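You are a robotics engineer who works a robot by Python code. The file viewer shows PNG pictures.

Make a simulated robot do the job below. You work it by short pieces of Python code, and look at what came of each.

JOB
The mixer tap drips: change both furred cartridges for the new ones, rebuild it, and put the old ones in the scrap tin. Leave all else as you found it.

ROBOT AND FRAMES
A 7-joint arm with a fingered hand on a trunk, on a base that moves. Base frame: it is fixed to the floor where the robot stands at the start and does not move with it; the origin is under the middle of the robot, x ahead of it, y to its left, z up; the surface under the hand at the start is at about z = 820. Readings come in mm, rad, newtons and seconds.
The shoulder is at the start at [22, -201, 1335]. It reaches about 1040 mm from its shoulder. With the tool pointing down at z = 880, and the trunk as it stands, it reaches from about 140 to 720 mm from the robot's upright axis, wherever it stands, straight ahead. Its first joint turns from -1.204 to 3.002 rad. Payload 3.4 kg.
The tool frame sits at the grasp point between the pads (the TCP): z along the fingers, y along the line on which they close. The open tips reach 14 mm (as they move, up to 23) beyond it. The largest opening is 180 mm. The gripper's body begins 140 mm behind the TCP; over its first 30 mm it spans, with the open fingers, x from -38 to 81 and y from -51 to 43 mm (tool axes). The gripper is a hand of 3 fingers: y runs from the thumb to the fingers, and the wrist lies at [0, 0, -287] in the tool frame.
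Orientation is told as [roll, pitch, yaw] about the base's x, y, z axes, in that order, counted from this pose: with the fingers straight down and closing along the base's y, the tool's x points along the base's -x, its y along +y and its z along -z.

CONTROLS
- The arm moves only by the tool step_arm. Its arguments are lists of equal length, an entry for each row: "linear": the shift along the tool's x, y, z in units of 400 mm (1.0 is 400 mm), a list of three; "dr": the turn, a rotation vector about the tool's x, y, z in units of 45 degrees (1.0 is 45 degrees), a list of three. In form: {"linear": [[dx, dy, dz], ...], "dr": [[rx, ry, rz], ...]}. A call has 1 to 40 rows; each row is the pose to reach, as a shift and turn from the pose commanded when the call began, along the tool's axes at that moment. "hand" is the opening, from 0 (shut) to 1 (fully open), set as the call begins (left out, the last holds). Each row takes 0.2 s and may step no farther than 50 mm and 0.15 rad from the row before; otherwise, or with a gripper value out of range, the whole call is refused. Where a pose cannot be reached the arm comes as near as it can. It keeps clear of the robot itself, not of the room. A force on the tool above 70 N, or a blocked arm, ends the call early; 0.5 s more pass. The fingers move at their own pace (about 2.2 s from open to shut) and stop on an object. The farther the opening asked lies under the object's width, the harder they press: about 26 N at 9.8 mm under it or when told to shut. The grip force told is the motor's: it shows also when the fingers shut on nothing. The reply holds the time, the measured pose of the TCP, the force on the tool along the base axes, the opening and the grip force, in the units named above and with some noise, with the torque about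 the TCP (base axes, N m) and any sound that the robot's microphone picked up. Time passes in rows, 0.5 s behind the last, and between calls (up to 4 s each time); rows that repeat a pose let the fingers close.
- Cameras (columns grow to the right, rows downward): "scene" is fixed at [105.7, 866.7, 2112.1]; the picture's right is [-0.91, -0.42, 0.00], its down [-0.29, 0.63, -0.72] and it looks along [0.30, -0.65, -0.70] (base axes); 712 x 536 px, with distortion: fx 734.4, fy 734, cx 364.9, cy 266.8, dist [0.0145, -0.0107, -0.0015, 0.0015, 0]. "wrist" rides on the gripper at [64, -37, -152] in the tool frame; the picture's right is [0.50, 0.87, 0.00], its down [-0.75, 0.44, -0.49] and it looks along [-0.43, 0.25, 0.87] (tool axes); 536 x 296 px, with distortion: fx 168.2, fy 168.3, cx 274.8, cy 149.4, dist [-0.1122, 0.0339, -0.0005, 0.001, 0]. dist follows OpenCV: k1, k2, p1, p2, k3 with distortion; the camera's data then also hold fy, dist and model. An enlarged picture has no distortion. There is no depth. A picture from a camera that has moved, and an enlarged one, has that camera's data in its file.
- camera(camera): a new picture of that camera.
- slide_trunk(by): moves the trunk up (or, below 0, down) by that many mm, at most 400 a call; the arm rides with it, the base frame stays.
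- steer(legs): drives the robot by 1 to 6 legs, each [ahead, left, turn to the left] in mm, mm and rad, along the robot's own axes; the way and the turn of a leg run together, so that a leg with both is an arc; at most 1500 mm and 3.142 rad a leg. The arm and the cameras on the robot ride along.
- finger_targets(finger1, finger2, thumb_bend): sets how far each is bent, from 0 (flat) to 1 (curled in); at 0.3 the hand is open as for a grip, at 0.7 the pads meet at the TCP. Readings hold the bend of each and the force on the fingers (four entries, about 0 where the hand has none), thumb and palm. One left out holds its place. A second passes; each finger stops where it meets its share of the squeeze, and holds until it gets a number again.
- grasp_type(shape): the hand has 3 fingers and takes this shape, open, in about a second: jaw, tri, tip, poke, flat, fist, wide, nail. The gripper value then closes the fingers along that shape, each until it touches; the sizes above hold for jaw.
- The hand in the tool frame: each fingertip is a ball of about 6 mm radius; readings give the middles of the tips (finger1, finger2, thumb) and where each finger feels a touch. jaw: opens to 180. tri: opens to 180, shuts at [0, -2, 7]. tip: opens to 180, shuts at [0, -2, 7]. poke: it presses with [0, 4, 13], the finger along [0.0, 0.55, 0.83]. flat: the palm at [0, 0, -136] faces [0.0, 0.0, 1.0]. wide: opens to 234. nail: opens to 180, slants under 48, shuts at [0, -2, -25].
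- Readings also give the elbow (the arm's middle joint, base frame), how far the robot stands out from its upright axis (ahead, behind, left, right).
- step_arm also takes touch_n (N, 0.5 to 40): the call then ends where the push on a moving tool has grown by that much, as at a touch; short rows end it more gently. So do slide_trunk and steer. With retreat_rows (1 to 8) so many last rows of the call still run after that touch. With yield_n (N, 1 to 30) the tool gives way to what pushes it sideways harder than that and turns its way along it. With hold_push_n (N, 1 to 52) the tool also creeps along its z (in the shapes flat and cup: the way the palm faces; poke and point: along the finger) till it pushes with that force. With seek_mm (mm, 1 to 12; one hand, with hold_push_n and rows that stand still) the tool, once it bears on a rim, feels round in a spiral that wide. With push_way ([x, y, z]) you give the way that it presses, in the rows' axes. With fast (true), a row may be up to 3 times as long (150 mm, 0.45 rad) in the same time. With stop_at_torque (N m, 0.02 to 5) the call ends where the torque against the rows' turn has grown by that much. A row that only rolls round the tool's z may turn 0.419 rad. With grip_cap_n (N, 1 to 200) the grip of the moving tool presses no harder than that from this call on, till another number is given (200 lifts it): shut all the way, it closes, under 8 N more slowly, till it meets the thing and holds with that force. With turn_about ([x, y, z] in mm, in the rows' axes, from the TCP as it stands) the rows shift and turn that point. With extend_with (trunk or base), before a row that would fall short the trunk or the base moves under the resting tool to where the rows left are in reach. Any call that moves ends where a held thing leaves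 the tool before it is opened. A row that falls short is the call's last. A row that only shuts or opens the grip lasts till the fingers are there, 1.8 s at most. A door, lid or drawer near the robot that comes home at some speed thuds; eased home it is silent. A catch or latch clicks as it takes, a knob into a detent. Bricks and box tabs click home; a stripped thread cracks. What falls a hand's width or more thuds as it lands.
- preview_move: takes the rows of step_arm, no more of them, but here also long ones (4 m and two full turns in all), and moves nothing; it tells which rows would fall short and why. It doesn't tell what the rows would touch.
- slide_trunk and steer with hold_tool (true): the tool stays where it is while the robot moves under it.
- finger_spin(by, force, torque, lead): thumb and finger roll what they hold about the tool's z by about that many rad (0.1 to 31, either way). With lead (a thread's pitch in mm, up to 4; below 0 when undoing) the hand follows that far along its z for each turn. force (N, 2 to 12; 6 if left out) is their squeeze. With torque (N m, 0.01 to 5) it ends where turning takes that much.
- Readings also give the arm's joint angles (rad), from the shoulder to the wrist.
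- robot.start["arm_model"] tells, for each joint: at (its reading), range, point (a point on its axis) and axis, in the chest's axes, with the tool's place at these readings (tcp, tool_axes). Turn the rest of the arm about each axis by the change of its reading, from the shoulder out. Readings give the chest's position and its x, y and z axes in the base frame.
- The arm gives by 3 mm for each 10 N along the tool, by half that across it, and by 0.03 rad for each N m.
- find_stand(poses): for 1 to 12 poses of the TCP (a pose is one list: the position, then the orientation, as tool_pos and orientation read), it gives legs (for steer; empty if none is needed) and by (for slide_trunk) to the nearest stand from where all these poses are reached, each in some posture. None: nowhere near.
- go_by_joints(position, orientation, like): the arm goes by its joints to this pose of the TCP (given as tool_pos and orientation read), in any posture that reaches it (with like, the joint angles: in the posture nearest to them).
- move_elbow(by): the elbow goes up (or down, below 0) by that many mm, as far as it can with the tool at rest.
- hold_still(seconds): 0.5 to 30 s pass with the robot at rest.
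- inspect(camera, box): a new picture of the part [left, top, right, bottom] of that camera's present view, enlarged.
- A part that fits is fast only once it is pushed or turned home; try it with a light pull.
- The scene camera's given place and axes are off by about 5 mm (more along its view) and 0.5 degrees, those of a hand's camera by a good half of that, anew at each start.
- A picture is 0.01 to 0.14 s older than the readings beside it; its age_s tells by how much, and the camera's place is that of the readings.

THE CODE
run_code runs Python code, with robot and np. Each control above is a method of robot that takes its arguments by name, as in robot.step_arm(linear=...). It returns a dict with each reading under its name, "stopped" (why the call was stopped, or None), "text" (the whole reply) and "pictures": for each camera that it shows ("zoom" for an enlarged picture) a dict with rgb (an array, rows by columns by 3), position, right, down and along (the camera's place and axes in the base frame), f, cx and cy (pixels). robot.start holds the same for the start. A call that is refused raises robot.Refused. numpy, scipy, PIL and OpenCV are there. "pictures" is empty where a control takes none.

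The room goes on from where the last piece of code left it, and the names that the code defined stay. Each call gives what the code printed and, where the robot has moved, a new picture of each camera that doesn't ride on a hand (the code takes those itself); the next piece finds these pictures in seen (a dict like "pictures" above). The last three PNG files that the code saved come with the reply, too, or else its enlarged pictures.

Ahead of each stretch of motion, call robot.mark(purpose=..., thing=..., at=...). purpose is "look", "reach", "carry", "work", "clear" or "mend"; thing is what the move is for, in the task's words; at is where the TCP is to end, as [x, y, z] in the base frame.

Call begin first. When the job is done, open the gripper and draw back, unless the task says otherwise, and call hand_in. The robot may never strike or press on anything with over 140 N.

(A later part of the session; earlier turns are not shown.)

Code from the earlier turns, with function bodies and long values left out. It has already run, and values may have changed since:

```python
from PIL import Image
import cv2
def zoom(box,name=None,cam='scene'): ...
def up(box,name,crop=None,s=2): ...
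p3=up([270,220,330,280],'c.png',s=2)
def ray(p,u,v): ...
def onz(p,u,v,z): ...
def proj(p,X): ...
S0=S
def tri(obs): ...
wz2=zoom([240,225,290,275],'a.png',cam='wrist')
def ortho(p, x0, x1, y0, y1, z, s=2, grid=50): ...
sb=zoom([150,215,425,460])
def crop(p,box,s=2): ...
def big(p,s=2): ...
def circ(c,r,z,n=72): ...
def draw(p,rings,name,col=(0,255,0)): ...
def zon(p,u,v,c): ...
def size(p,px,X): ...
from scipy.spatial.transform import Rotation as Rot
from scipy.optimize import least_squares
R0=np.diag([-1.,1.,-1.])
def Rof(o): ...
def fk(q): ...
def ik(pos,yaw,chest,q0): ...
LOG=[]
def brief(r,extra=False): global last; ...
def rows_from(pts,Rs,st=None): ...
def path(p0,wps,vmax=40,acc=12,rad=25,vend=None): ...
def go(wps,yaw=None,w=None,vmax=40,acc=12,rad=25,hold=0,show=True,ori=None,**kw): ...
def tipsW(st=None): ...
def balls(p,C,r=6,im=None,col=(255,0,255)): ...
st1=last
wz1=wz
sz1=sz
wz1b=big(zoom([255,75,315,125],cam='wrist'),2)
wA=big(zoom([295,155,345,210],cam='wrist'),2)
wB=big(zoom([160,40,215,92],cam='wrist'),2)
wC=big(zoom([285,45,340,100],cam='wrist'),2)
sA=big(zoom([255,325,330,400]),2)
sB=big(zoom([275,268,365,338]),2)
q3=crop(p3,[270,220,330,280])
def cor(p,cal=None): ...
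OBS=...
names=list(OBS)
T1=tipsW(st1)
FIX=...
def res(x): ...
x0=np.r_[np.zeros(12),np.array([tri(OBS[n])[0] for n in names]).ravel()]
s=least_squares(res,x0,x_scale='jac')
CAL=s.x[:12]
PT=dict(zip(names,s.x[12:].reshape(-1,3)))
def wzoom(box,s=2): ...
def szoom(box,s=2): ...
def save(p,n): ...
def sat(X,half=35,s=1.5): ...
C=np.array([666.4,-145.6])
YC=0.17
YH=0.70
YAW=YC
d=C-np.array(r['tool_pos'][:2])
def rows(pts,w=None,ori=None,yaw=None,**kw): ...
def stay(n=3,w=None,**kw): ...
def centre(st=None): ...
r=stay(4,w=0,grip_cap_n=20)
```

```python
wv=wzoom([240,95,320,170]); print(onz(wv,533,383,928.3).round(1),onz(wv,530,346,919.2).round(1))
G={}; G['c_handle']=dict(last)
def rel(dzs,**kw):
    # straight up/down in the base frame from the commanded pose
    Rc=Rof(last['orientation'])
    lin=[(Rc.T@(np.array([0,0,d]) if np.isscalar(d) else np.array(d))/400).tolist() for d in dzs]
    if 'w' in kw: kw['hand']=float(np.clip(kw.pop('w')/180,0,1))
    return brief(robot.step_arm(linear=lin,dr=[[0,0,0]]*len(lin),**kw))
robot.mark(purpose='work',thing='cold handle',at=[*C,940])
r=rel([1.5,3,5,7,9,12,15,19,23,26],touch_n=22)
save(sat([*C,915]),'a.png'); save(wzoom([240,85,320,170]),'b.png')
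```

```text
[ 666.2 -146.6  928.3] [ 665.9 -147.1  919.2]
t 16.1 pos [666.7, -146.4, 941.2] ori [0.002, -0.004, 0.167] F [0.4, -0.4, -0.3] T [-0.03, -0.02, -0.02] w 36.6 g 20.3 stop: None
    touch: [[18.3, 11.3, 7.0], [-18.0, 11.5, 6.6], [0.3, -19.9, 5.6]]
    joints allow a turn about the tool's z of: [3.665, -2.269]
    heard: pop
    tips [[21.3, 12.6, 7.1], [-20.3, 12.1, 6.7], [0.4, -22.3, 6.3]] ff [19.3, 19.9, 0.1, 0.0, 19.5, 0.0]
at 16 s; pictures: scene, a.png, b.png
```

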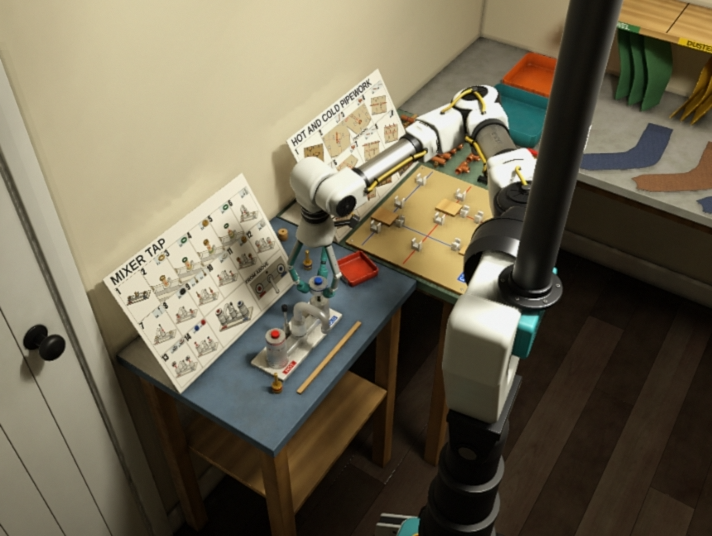

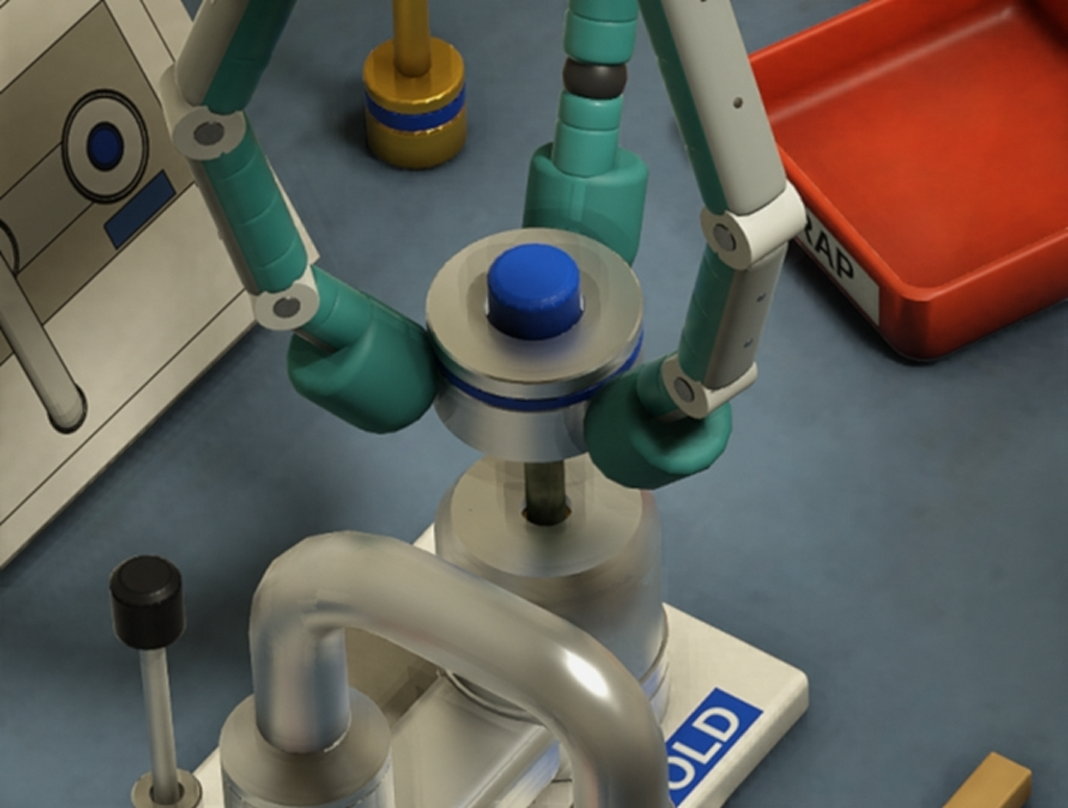

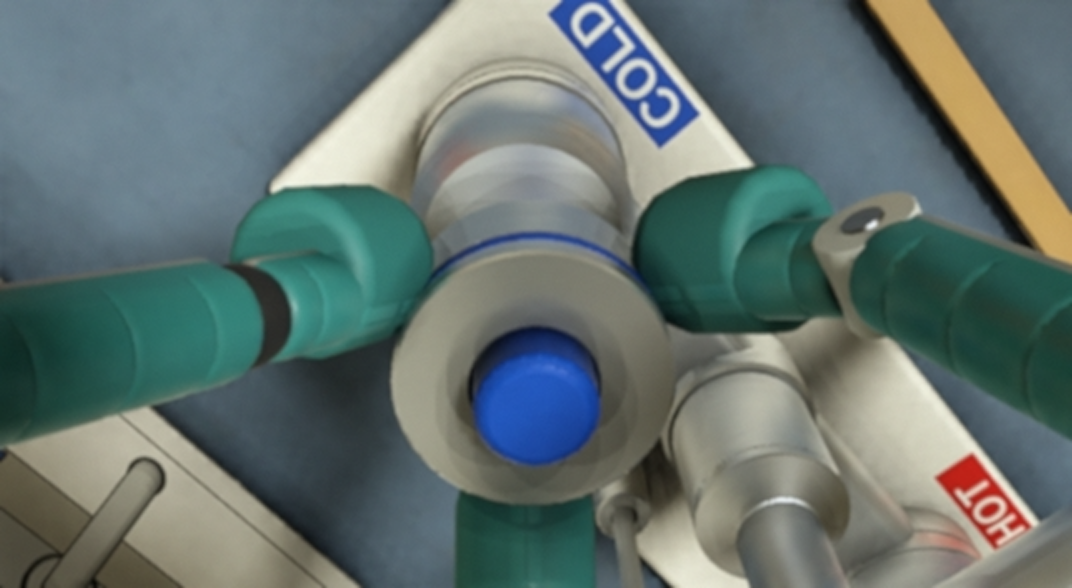

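```python
TZ=822.
def layout(spots,name,p=None):
    x0,x1,y0,y1,s=470,900,-420,240,1.9
    im=ortho(p or cor(sb),x0,x1,y0,y1,TZ,s=s)
    f=lambda x,y:(int((y1-y)*s),int((x1-x)*s))
    for n,(x,y,d,yaw) in spots.items():
        cv2.circle(im,f(x,y),int(d/2*s),(255,255,255),2); cv2.putText(im,n,f(x+3,y+14),0,0.45,(255,255,255),1)
        for a in np.radians([30,150,270])+yaw:
            for rr,rad in ((d/2+22,12),(d/2+38,9)): cv2.circle(im,f(x+rr*np.cos(a),y+rr*np.sin(a)),int(rad*s),(0,255,255),1)
    Image.fromarray(im).save(name)
SP={'c_handle':(560,-290,42,YC),'c_shroud':(572,-218,46,YC),'c_nut':(650,-226,34,YC),'c_old':(722,-232,23,YC),
    'h_handle':(640,160,42,YH),'h_shroud':(725,150,46,YH),'h_nut':(765,90,34,YH),'h_old':(612,105,23,YH),'newc':(773.8,-288.9,23,YC),'newh':(657.3,74.1,23,YH)}
layout(SP,'a.png')
# pad geometry from the current picture
pz=sat([*C,935],half=25,s=2); T=tipsW()
Image.fromarray(balls(pz,T)).save('b.png')
```

```text
at 16 s; pictures: a.png, b.png
```

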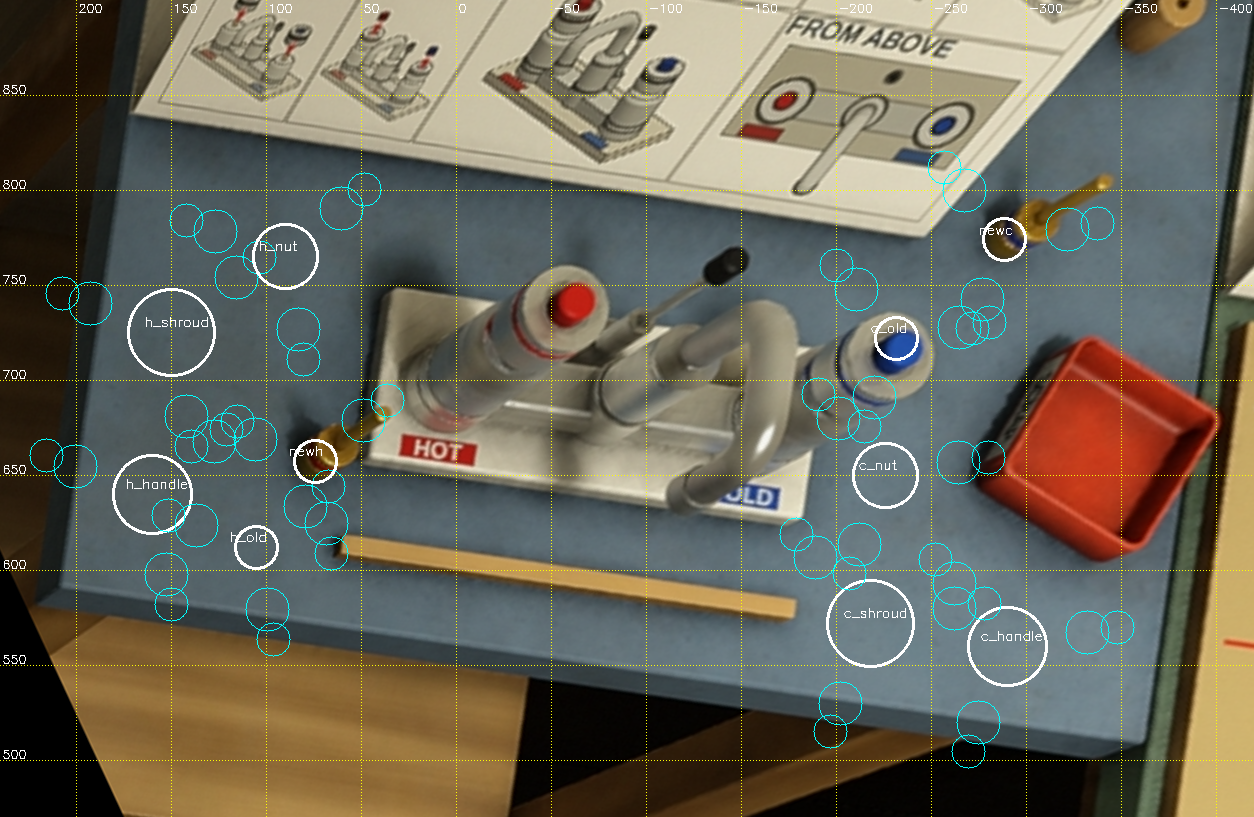

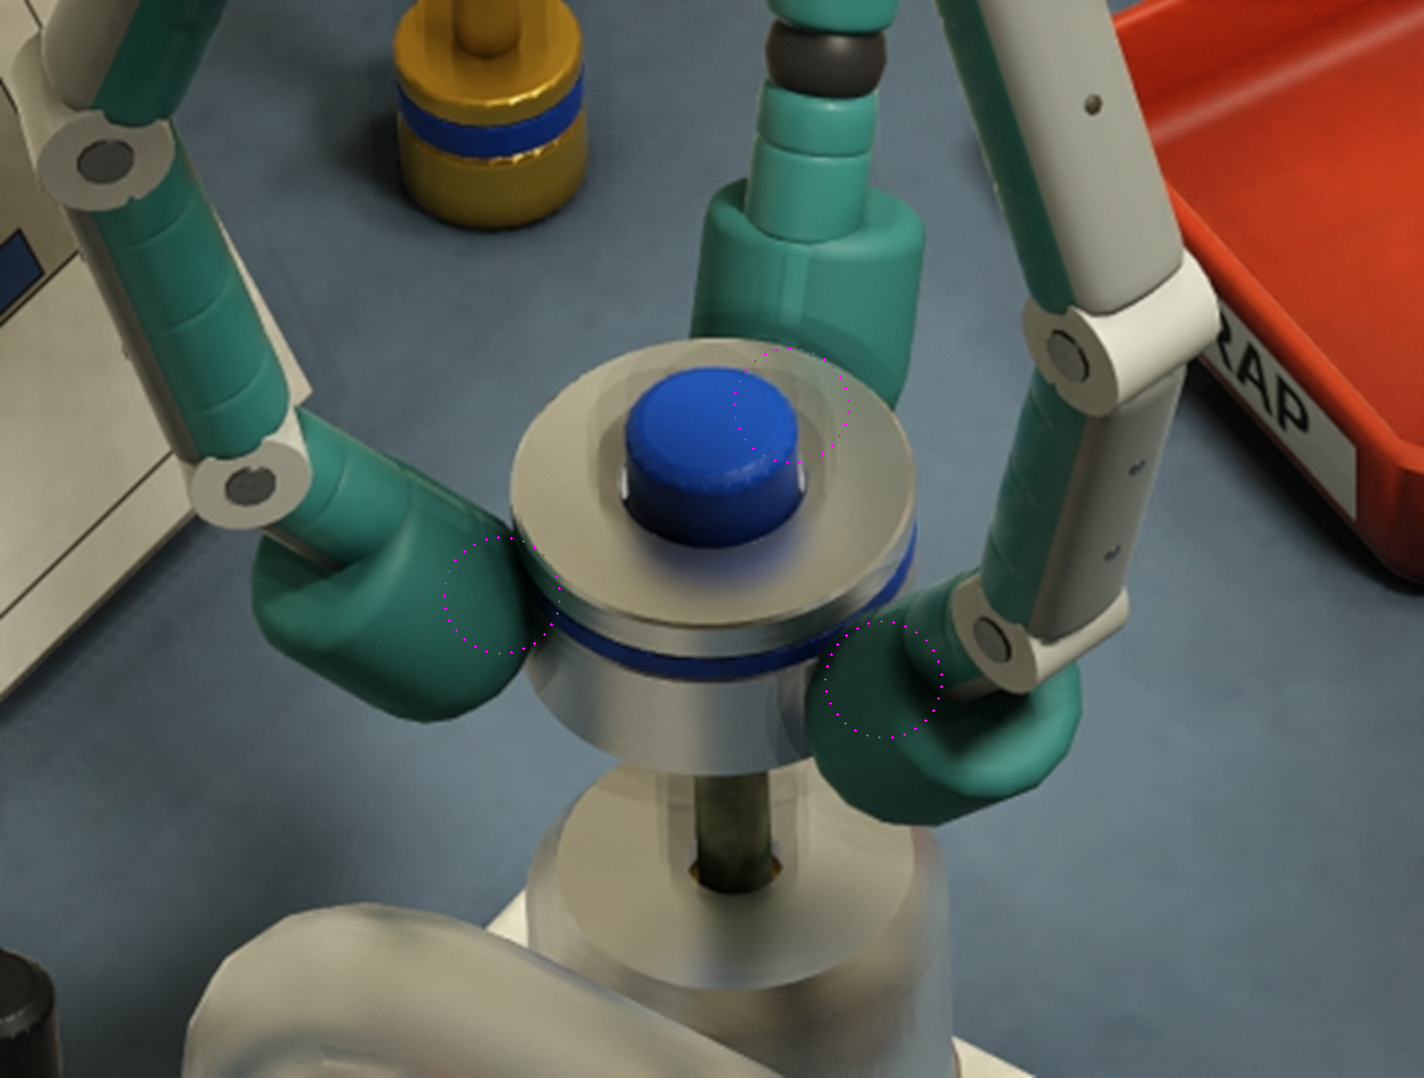

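```python
SP={'c_handle':(552,-303),'c_shroud':(570,-216),'c_nut':(715,-232),'c_old':(632,-238)}
P_={}
xy=SP['c_handle']
robot.mark(purpose='carry',thing='cold handle',at=[*xy,840])
r=go([[655,-162,950],[*xy,915],[*xy,850]],rad=40)
r=go([[*xy,833]],vmax=3.5,acc=3,touch_n=3)
save(sat([*xy,840]),'a.png'); save(wzoom([240,95,320,170]),'b.png')
save(sat([*C,890],half=25,s=2),'c.png')
```

```text
t 18.9 pos [552.7, -303.9, 849.1] ori [-0.002, 0.002, 0.174] F [0.5, -0.4, -0.6] T [0.05, 0.01, 0.0] w 36.3 g 19.8 stop: None
    touch: [[17.8, 10.5, 6.8], [-17.6, 11.2, 6.8], [0.0, -19.2, 5.7]]
    joints allow a turn about the tool's z of: [3.84, -2.094]
    tips [[21.3, 12.6, 7.1], [-20.0, 13.0, 6.5], [0.4, -22.3, 6.3]] ff [19.8, 19.7, 0.0, 0.0, 19.0, 0.0]
t 20.3 pos [553.1, -303.6, 844.2] ori [-0.001, 0.002, 0.174] F [-0.5, 0.4, 0.0] T [0.03, 0.0, -0.06] w 36.7 g 20.7 stop: stopped in row 5: the force on the tool changed by as much as was asked; the commanded pose now lies on the row's line, as far along as the tool got
    touch: [[18.0, 11.5, 7.5], [-18.5, 10.3, 7.3], [-0.3, -19.3, 6.4]]
    joints allow a turn about the tool's z of: [3.84, -2.094]
    stopped in row 5: the force on the tool changed by as much as was asked; the commanded pose now lies on the row's line, as far along as the tool got
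    tips [[21.3, 12.6, 7.1], [-20.0, 13.0, 6.5], [0.4, -22.3, 6.3]] ff [20.9, 20.5, 0.0, 0.1, 19.5, 0.0]
at 20 s; pictures: scene, a.png, b.png, c.png
```

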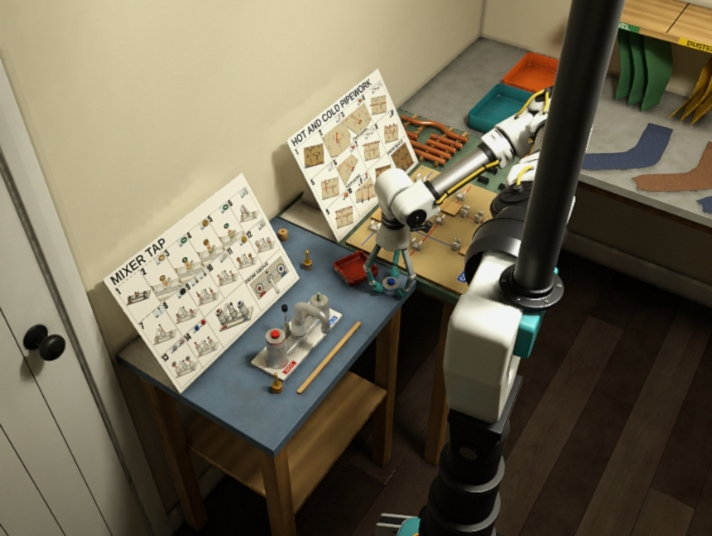

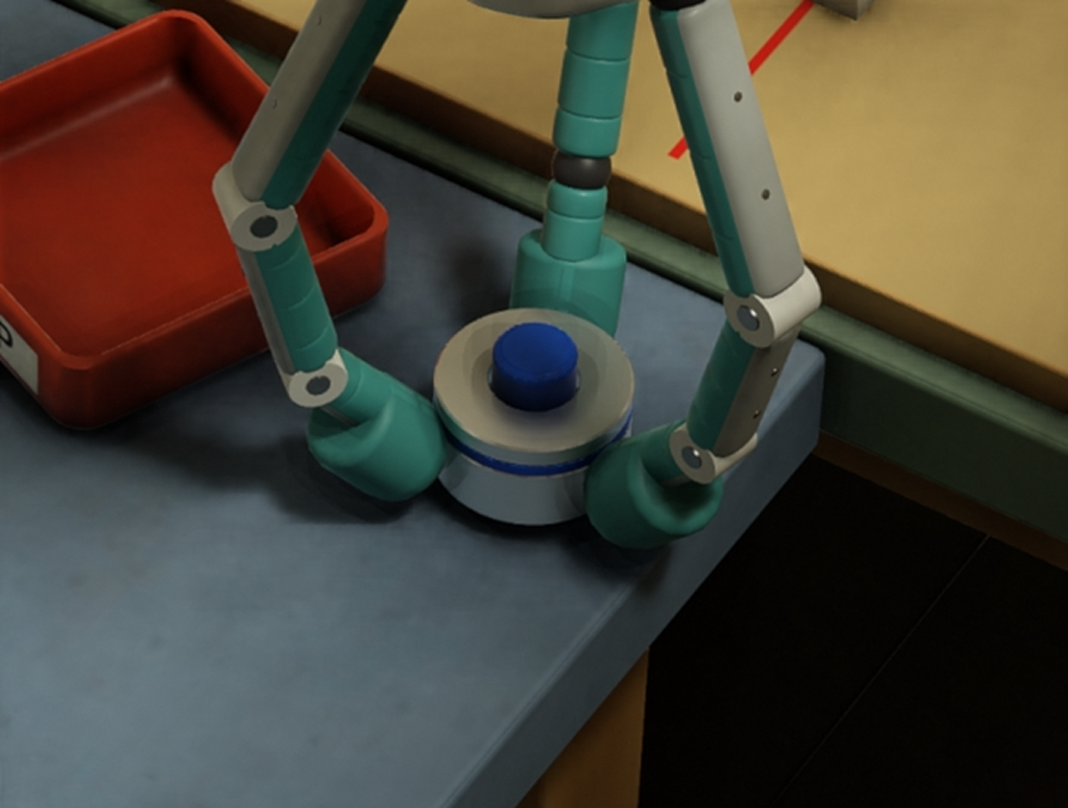

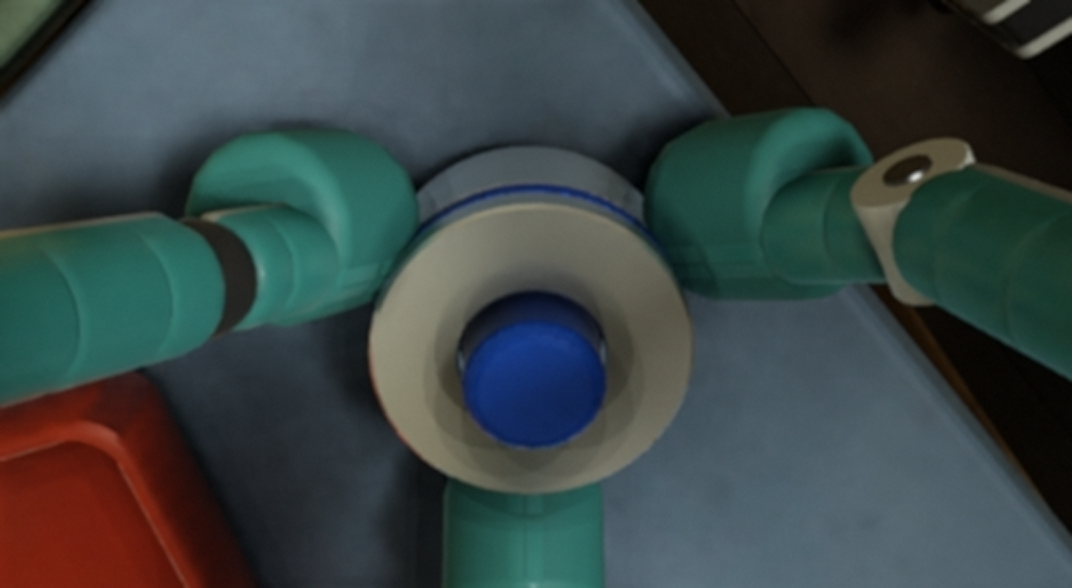

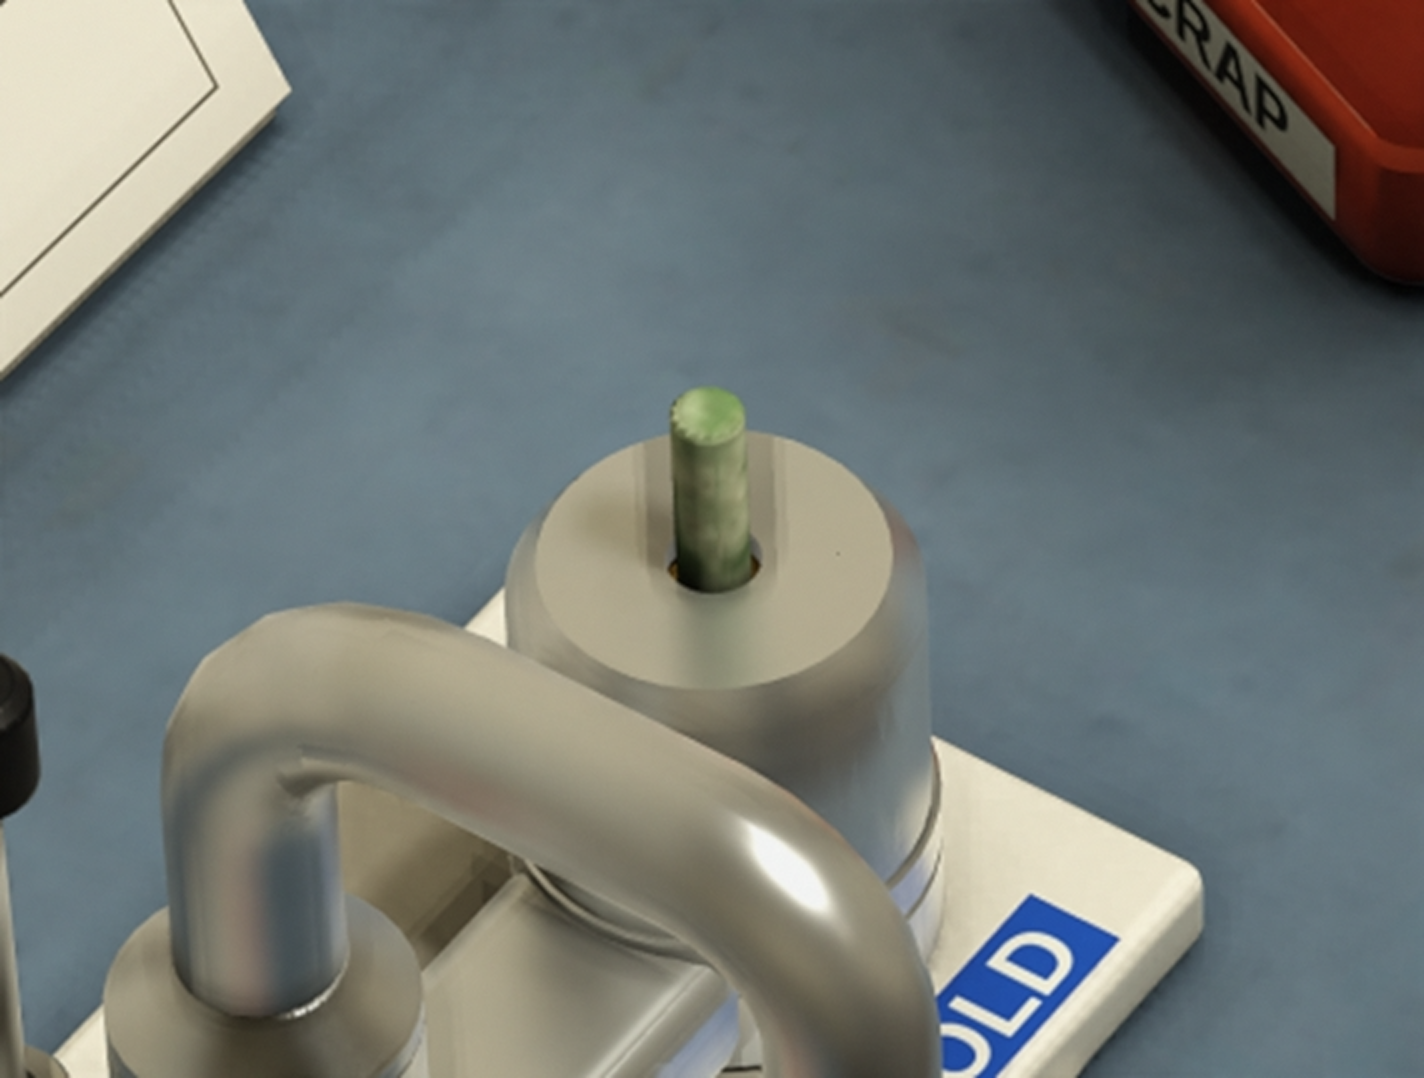

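```python
pz=sat([*C,890],half=25,s=2)
print('stem top',zon(pz,708,413,C),'shroud top',zon(pz,714,559,C), 'dia',size(pz,422,[*C,880]),size(pz,355,[*C,890]), 'hole',size(pz,93,[*C,890]))
P_['c_handle']=dict(last)
robot.mark(purpose='clear',thing='cold handle',at=[552,-303,885])
r=stay(3,w=54)
save(wzoom([240,95,320,170]),'a.png')
ph=sat([552,-303,840],half=25,s=2); save(ph,'b.png'); wh=wzoom([240,95,320,170])
```

```text
stem top [ 666.5 -145.5  911.1] shroud top [ 666.6 -145.5  888.7] dia 44.98616468890805 37.687418144938064 hole 9.87304193656124
t 21.9 pos [552.3, -301.8, 843.7] ori [-0.002, 0.002, 0.172] F [-0.4, -0.4, -0.4] T [-0.02, 0.0, -0.01] w 53.9 g 0.0 stop: None
    mean force: [0.06, -0.23, 0.44]
    joints allow a turn about the tool's z of: [3.84, -2.094]
    tips [[28.5, 17.1, 6.4], [-28.8, 16.7, 7.1], [-0.6, -34.1, 6.4]] ff [0.0, 0.1, 0.1, 0.0, 0.0, 0.0]
at 22 s; pictures: scene, a.png, b.png
```

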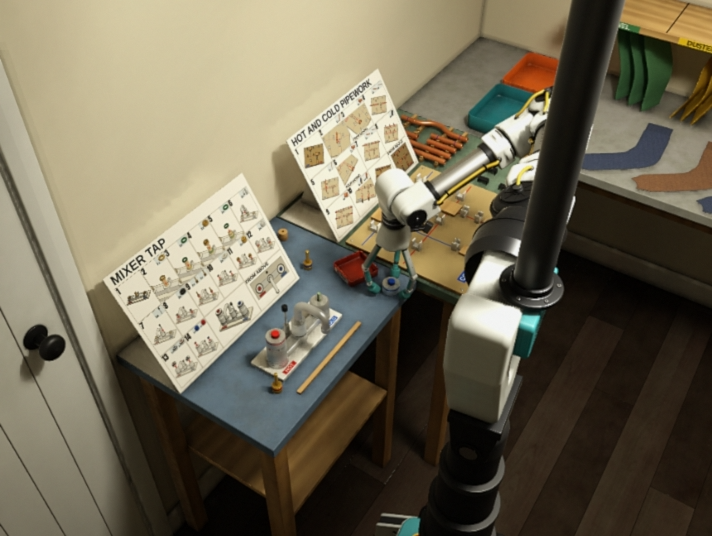

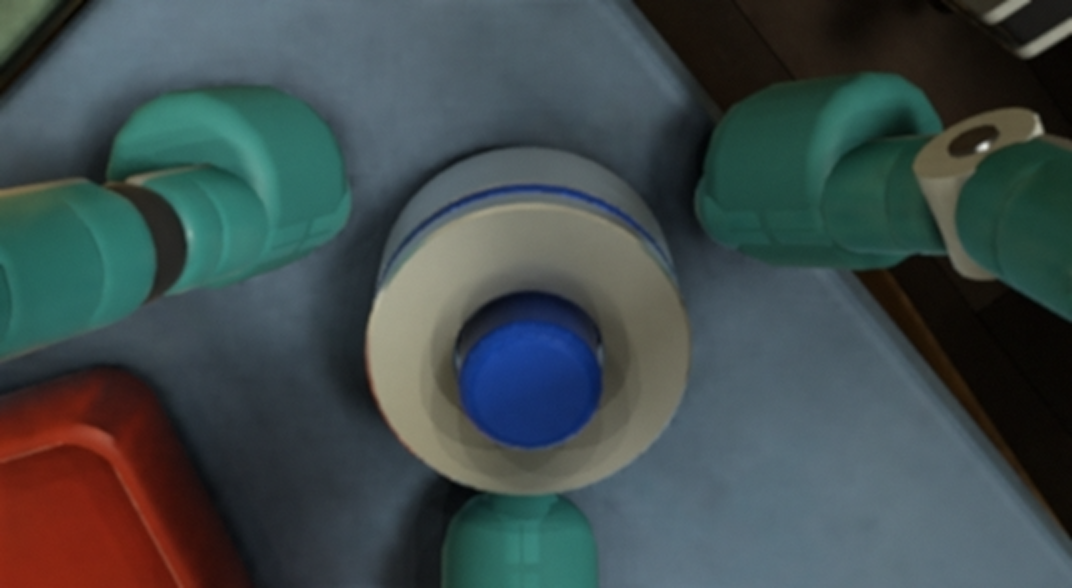

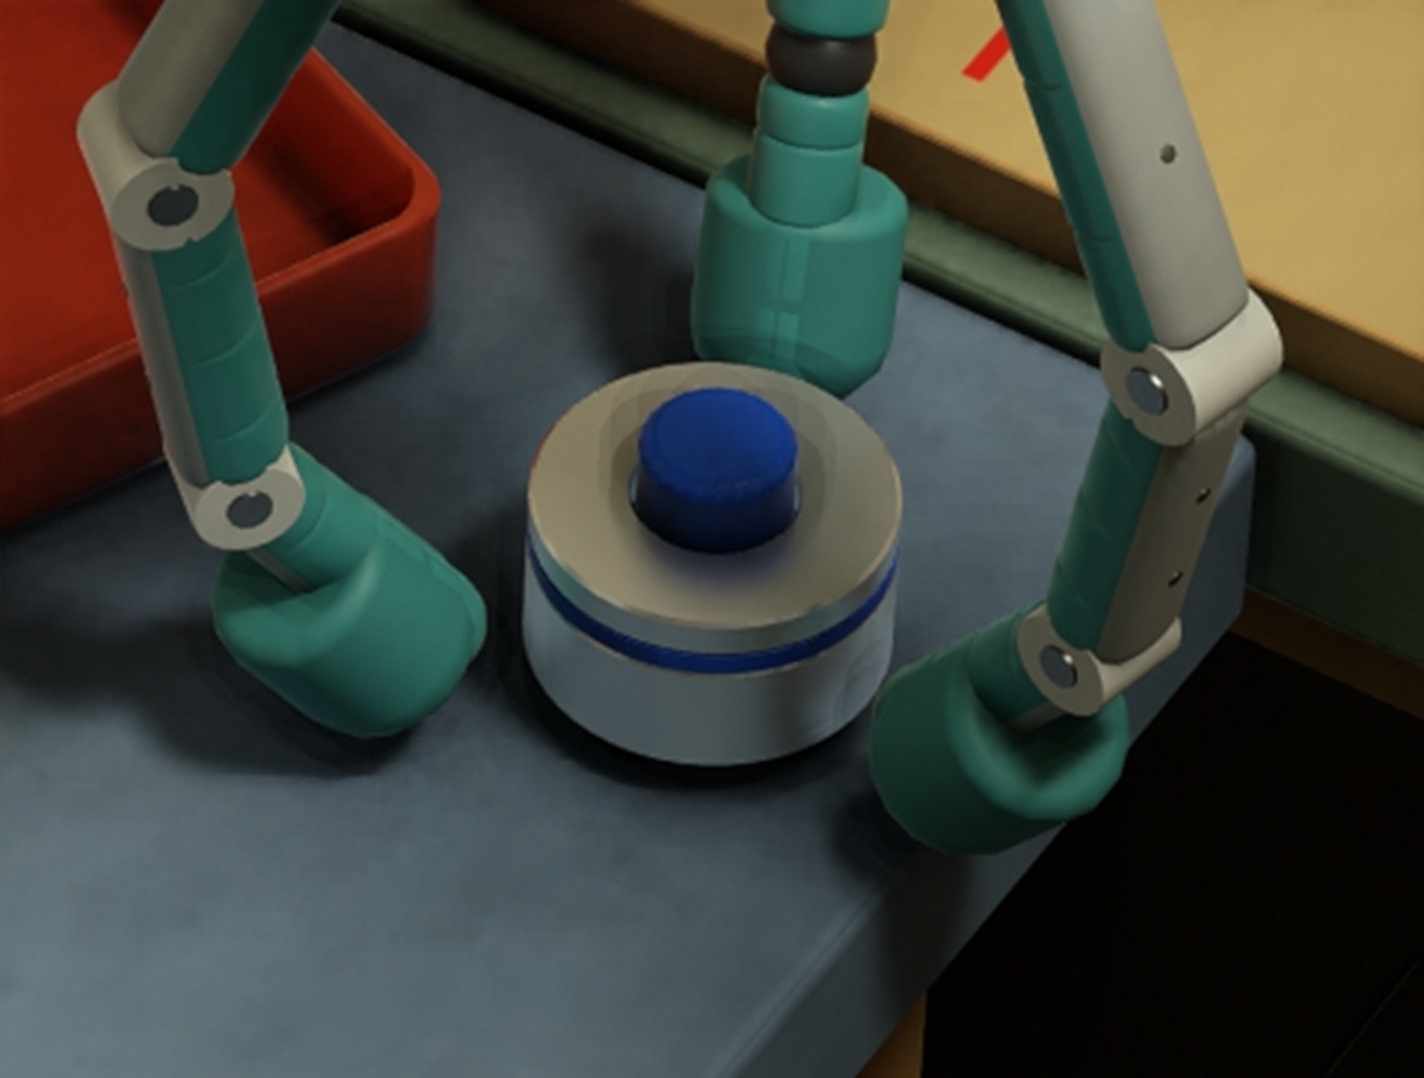

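```python
def camoff(p,st):
    R=Rof(st['orientation']); return (R.T@(np.array(p['position'])-np.array(st['tool_pos']))).round(1),(R.T@np.array(p['along'])).round(4),(R.T@np.array(p['right'])).round(4)
print(camoff(wz2,robot.start)); print(camoff(wz1,st1))
for i in range(3):
    r=robot.camera(camera='wrist'); print([k for k in r],r['pictures']['wrist']['position'],camoff(r['pictures']['wrist'],last))
print(r['text'])
for L in LOG:
    p,R=fk(np.array(L['joint angles'])); A=np.array(L['chest axes']).T
    print(L['t'],L['tool_pos'],(A@p+L['chest position']-L['tool_pos']).round(1),L['chest position'],L['robot x, y, heading'])
```

```text
(array([  62.7,  -39.9, -153. ]), array([-0.425 ,  0.2485,  0.8704]), array([ 0.5013,  0.8652, -0.0021]))
(array([  65.3,  -38.9, -152. ]), array([-0.4282,  0.2459,  0.8696]), array([0.4999, 0.8662, 0.0012]))
['stopped', 'text', 'taken', 'pictures'] [ 495.1 -352.1  997. ] (array([  65.3,  -40.1, -153.1]), array([-0.4249,  0.2439,  0.8718]), array([0.5009, 0.8655, 0.002 ]))
['stopped', 'text', 'taken', 'pictures'] [ 495.1 -352.1  997. ] (array([  65.3,  -40.1, -153.1]), array([-0.4249,  0.2439,  0.8718]), array([0.5009, 0.8655, 0.002 ]))
['stopped', 'text', 'taken', 'pictures'] [ 495.1 -352.1  997. ] (array([  65.3,  -40.1, -153.1]), array([-0.4249,  0.2439,  0.8718]), array([0.5009, 0.8655, 0.002 ]))
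taken
2.4 [533.0, -451.1, 1059.0] [0.4 6.9 4.5] [216.1, 111.2, 1334.8] [214.3, 121.9, -0.001]
6.0 [678.6, -143.0, 976.0] [-0.8  5.3  2.1] [217.0, 112.0, 1329.9] [214.4, 121.8, -0.001]
7.4 [667.2, -144.1, 942.9] [-1.6  4.8  1.4] [216.9, 112.0, 1329.9] [214.4, 121.8, -0.001]
9.2 [666.4, -144.9, 933.4] [-0.7  4.6  2.3] [216.6, 112.1, 1329.8] [214.4, 121.8, -0.001]
10.8 [667.1, -145.3, 914.5] [-1.4  4.   3. ] [216.9, 111.9, 1329.9] [214.4, 121.8, -0.001]
13.0 [666.4, -145.2, 914.2] [-0.8  3.7  2.7] [217.5, 111.5, 1330.3] [214.4, 121.7, -0.001]
16.1 [666.7, -146.4, 941.2] [-1.   5.9  2.4] [217.3, 112.0, 1330.3] [214.4, 121.7, -0.001]
18.9 [552.7, -303.9, 849.1] [-1.8  4.4  3.3] [216.4, 111.4, 1329.9] [214.3, 121.8, -0.001]
20.3 [553.1, -303.6, 844.2] [-1.6  5.   2.4] [216.2, 111.7, 1329.9] [214.3, 121.8, -0.001]
21.9 [552.3, -301.8, 843.7] [-1.5  4.5  2.4] [216.4, 111.5, 1329.9] [214.4, 121.8, -0.001]
at 22 s; pictures: none, as the robot has not moved
```

```python
def path(p0,wps,vmax=40,acc=12,rad=25,vlast=None):
    P=[np.array(p0,float)]+[np.array(w,float) for w in wps]
    P=[P[0]]+[b for a,b in zip(P,P[1:]) if np.linalg.norm(b-a)>1e-6]
    if len(P)==1: return [P[0]]
    pts=[P[0]]
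    for i in range(1,len(P)-1):
        a,b,c=P[i-1],P[i],P[i+1]; la,lc=np.linalg.norm(b-a),np.linalg.norm(c-b)
        rr=rad[i-1] if np.ndim(rad) else rad
        r=min(rr,la*(0.5 if i>1 else 0.9),lc*(0.5 if i<len(P)-2 else 0.9))
        s=b+(a-b)/la*r; e=b+(c-b)/lc*r
        for t in np.linspace(0,1,30): pts.append((1-t)**2*s+2*t*(1-t)*b+t*t*e)
    pts.append(P[-1]); pts=np.array(pts)
    s=np.r_[0,np.cumsum(np.linalg.norm(np.diff(pts,axis=0),axis=1))]; L=s[-1]
    N=int(max(30,min(400,L/1.5))); ss=np.linspace(0,L,N); ds=ss[1]
    Q=np.stack([np.interp(ss,s,pts[:,k]) for k in range(3)],1)
    kap=np.r_[0,np.linalg.norm(Q[2:]-2*Q[1:-1]+Q[:-2],axis=1)/ds**2,0]
    v=np.minimum(vmax,np.sqrt(1.3*acc/np.maximum(kap,1e-6))); v[0]=v[-1]=0
    if vlast: v[ss>L-vlast[0]]=np.minimum(v[ss>L-vlast[0]],vlast[1])
    for i in range(1,N): v[i]=min(v[i],np.sqrt(v[i-1]**2+2*acc*ds))
    for i in range(N-2,-1,-1): v[i]=min(v[i],np.sqrt(v[i+1]**2+2*acc*ds))
    T=np.r_[0,np.cumsum(2*ds/(v[1:]+v[:-1]))]; n=max(1,int(np.ceil(T[-1])))
    sq=np.interp(np.arange(1,n+1)/n*T[-1],T,ss)
    return [np.array([np.interp(q,s,pts[:,k]) for k in range(3)]) for q in sq]
def go(wps,yaw=None,w=None,vmax=40,acc=12,rad=25,hold=0,vlast=None,turn=(0,1),**kw):
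    yaw=YAW if yaw is None else yaw
    pts=path(last['tool_pos'],wps,vmax,acc,rad,vlast)
    Rc=Rof(last['orientation']); Rt=Rof([0,0,yaw]); rv=Rot.from_matrix(Rt@Rc.T).as_rotvec()
    n=len(pts); tt=np.clip((np.arange(1,n+1)/n-turn[0])/(turn[1]-turn[0]),0,1)
    Rs=[Rot.from_rotvec(rv*(0.5*t+0.5*(3*t*t-2*t**3))).as_matrix()@Rc for t in tt]
    pts=pts+[pts[-1]]*hold; Rs=Rs+[Rs[-1]]*hold
    lin,dr=rows_from(pts,Rs)
    if w is not None: kw['hand']=float(np.clip(w/180,0,1))
    return brief(robot.step_arm(linear=lin,dr=dr,**kw))
PAIRS=[]
def camM(p): return np.stack([p['right'],p['down'],p['along']],1)
for p,st in ((wz2,robot.start),(wz1,st1),(robot.camera(camera='wrist')['pictures']['wrist'],last)):
    PAIRS.append((np.array(p['position']),camM(p),np.array(st['tool_pos']),Rof(st['orientation'])))
def mount():
    Rm=Rot.from_matrix([R.T@M for c,M,t,R in PAIRS]).mean().as_matrix()
    off=np.array([(M@Rm.T).T@(c-t) for c,M,t,R in PAIRS])
    return Rm,off.mean(0),off.std(0)
def brief(r,extra=False):
    global last
    p=robot.camera(camera='wrist')['pictures']['wrist']
    PAIRS.append((np.array(p['position']),camM(p),np.array(r['tool_pos']),Rof(r['orientation'])))
    Rm,off,sd=mount(); Rt=camM(p)@Rm.T; cp=np.array(p['position'])-Rt@off
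    r['cam_tool']=cp.round(2); r['cam_ori']=Rot.from_matrix(Rt@R0.T).as_euler('xyz').round(4)
    last=r; LOG.append({k:v for k,v in r.items() if k!='pictures'})
    print('t',r.get('t'),'pos',r['tool_pos'],'ori',r['orientation'],'| cam',r['cam_tool'],r['cam_ori'],'F',r['ft_force'],'T',r['torque'],'w',r['width'],'g',r['grip_force'])
    known=('t:','tool_pos','orientation','ft_force','torque:','width','grip_force','shape','bend','finger forces','fingertips','joint angles','elbow','trunk travel','robot x','stands out','chest ','joints allow')
    for l in r['text'].split('\n'):
        if extra or not l.startswith(known): print('   ',l)
    if not extra: print('    tips',r['fingertips'],'ff',r['finger forces'])
    return r
xy=last['tool_pos'][:2]
robot.mark(purpose='reach',thing='cold shroud',at=[*C,880])
r=go([[*xy,895],[610,-225,950],[*C,950],[*C,880]],w=58,rad=[25,40,18])
r=stay(4,w=0,grip_cap_n=15)
print(centre(),mount()[1:]); G['c_shroud']=dict(last)
save(sat([*C,885]),'a.png'); save(wzoom([240,95,320,170]),'b.png')
```

```text
t 25.2 pos [665.4, -148.5, 880.9] ori [-0.002, -0.002, 0.166] | cam [ 665.22 -147.95  880.24] [ 0.0005 -0.0015  0.1642] F [0.7, 0.5, 1.0] T [0.01, 0.0, 0.0] w 57.8 g 0.1
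    tips [[29.9, 17.6, 7.8], [-31.1, 18.0, 7.2], [-0.4, -34.4, 7.2]] ff [0.0, 0.0, 0.0, 0.0, 0.1, 0.1]
t 27.1 pos [665.8, -148.2, 880.4] ori [-0.001, -0.002, 0.166] | cam [ 666.2  -148.42  879.98] [-0.0003 -0.0036  0.1645] F [0.0, -1.0, -0.8] T [0.01, 0.03, -0.04] w 39.8 g 10.1
    mean force: [-0.1, 0.2, 0.15]
    touch: [[19.9, 11.8, 7.2], [-20.9, 12.1, 7.3], [-0.1, -18.2, 6.5]]
    tips [[22.9, 12.9, 7.8], [-24.0, 14.1, 7.1], [-0.2, -21.4, 5.8]] ff [10.5, 9.7, 0.0, 0.0, 9.9, 0.0]
(array([ 665.95, -144.2 ]), 38.7, 873.5) (array([  64.42136054,  -39.6200815 , -152.34142866]), array([0.89627971, 0.58230549, 0.50242362]))
at 27 s; pictures: scene, a.png, b.png
```

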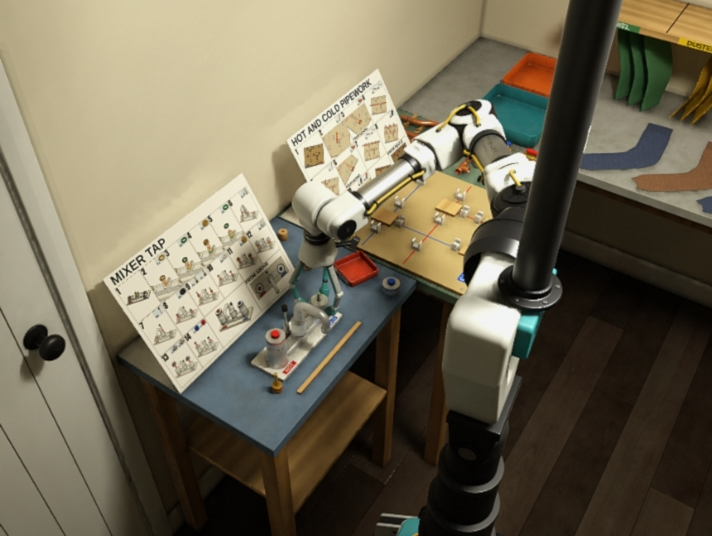

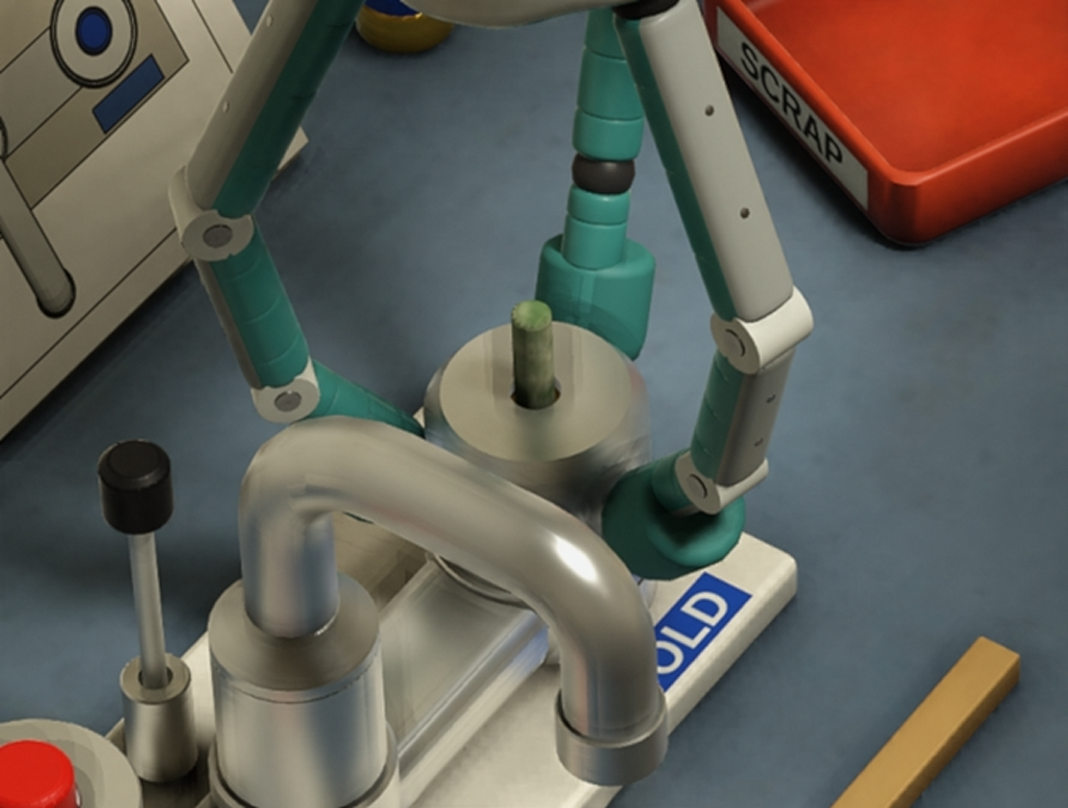

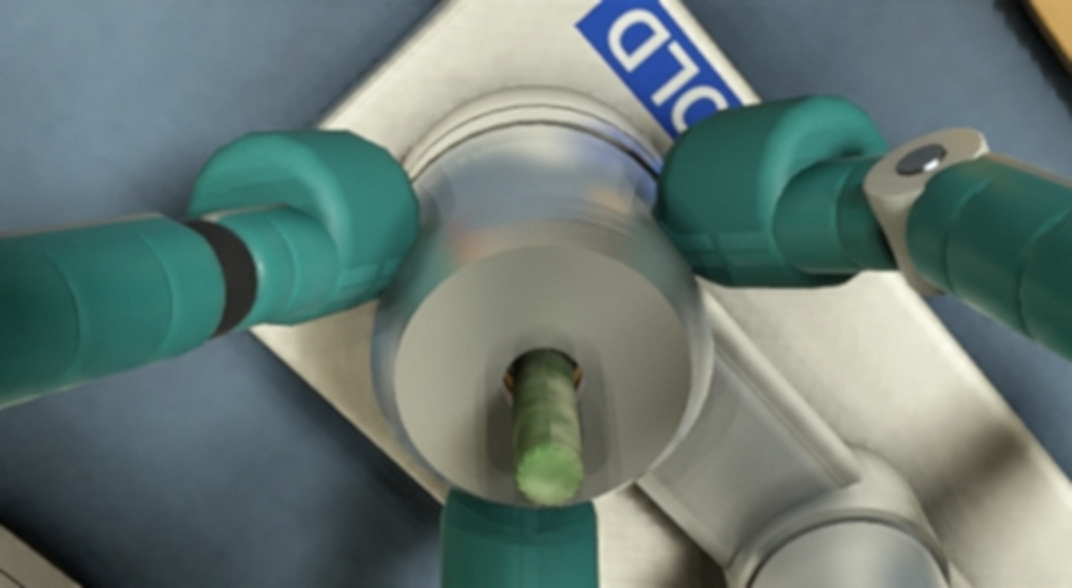

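```python
EST={'p':np.array([665.8,-148.2,880.2]),'R':Rof([-0.001,-0.002,0.1655])}
def meas(r):
    return (np.array(r['tool_pos'])+r['cam_tool'])/2, Rof((np.array(r['orientation'])+r['cam_ori'])/2)
def step(pts,Rs=None,w=None,**kw):
    p0,Rc=EST['p'].copy(),EST['R'].copy()
    Rs=Rs or [Rc]*len(pts)
    lin=[(Rc.T@(np.array(p)-p0)/400).tolist() for p in pts]
    dr=[(Rot.from_matrix(Rc.T@R).as_rotvec()/(np.pi/4)).tolist() for R in Rs]
    if w is not None: kw['hand']=float(np.clip(w/180,0,1))
    r=brief(robot.step_arm(linear=lin,dr=dr,**kw))
    mp,mR=meas(r); F=np.array(r['ft_force']); F=np.where(abs(F)>1.5,F,0)
    mc=mp-F*np.array([0.15,0.15,0.3])
    if r['stopped'] or any(k in kw for k in ('hold_push_n','yield_n','seek_mm')):
        L=np.array([p0]+[np.array(p) for p in pts]); D=np.concatenate([np.linspace(a,b,20) for a,b in zip(L,L[1:])])
        e=D[np.argmin(np.linalg.norm(D-mc,axis=1))].copy(); e[2]=mc[2]
        if 'seek_mm' in kw or 'yield_n' in kw: e=mc
        Re=min([Rc]+list(Rs),key=lambda R:Rot.from_matrix(R@mR.T).magnitude())
        if Rot.from_matrix(Re@mR.T).magnitude()>0.015: Re=mR
    else: e=np.array(pts[-1],float); Re=Rs[-1]
    EST['p']=e+0.35*(mc-e)
    EST['R']=Rot.from_rotvec(0.2*Rot.from_matrix(mR@Re.T).as_rotvec()).as_matrix()@Re
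    r['est']=EST['p'].copy(); print('    est',EST['p'].round(1))
    return r
def go(wps,yaw=None,w=None,vmax=40,acc=12,rad=25,hold=0,vlast=None,turn=(0,1),pre=0,**kw):
    yaw=YAW if yaw is None else yaw
    pts=path(EST['p'],wps,vmax,acc,rad,vlast)
    Rc=EST['R']; Rt=Rof([0,0,yaw]); rv=Rot.from_matrix(Rt@Rc.T).as_rotvec()
    n=len(pts); tt=np.clip((np.arange(1,n+1)/n-turn[0])/(turn[1]-turn[0]),0,1)
    Rs=[Rot.from_rotvec(rv*(0.5*t+0.5*(3*t*t-2*t**3))).as_matrix()@Rc for t in tt]
    pts=[EST['p'].copy()]*pre+pts+[pts[-1]]*hold; Rs=[Rc]*pre+Rs+[Rs[-1]]*hold
    return step(pts,Rs,w=w,**kw)
def rel(dzs,**kw): return step([EST['p']+(np.array([0,0,d]) if np.isscalar(d) else np.array(d)) for d in dzs],**kw)
def stay(n=3,**kw): return rel([0]*n,**kw)
def here(): return list(EST['p'][:2])
robot.mark(purpose='work',thing='cold shroud',at=[*C,895])
r=rel([1.5,3.5,6,10,15],touch_n=20)
save(sat([*C,885]),'a.png'); save(wzoom([240,95,320,170]),'b.png')
```

```text
t 28.8 pos [665.8, -147.0, 895.5] ori [-0.001, -0.002, 0.166] | cam [ 665.57 -146.8   895.73] [-0.001  -0.0022  0.1648] F [-0.2, -0.3, -0.4] T [0.03, 0.01, -0.03] w 38.9 g 14.4
    touch: [[20.5, 11.0, 7.5], [-20.1, 12.2, 6.8], [-0.2, -18.7, 5.8]]
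    tips [[22.9, 11.8, 6.5], [-23.0, 14.5, 7.1], [-0.2, -21.4, 5.8]] ff [14.4, 13.3, 0.0, 0.0, 13.5, 0.0]
    est [ 665.8 -147.7  895.3]
at 29 s; pictures: scene, a.png, b.png
```

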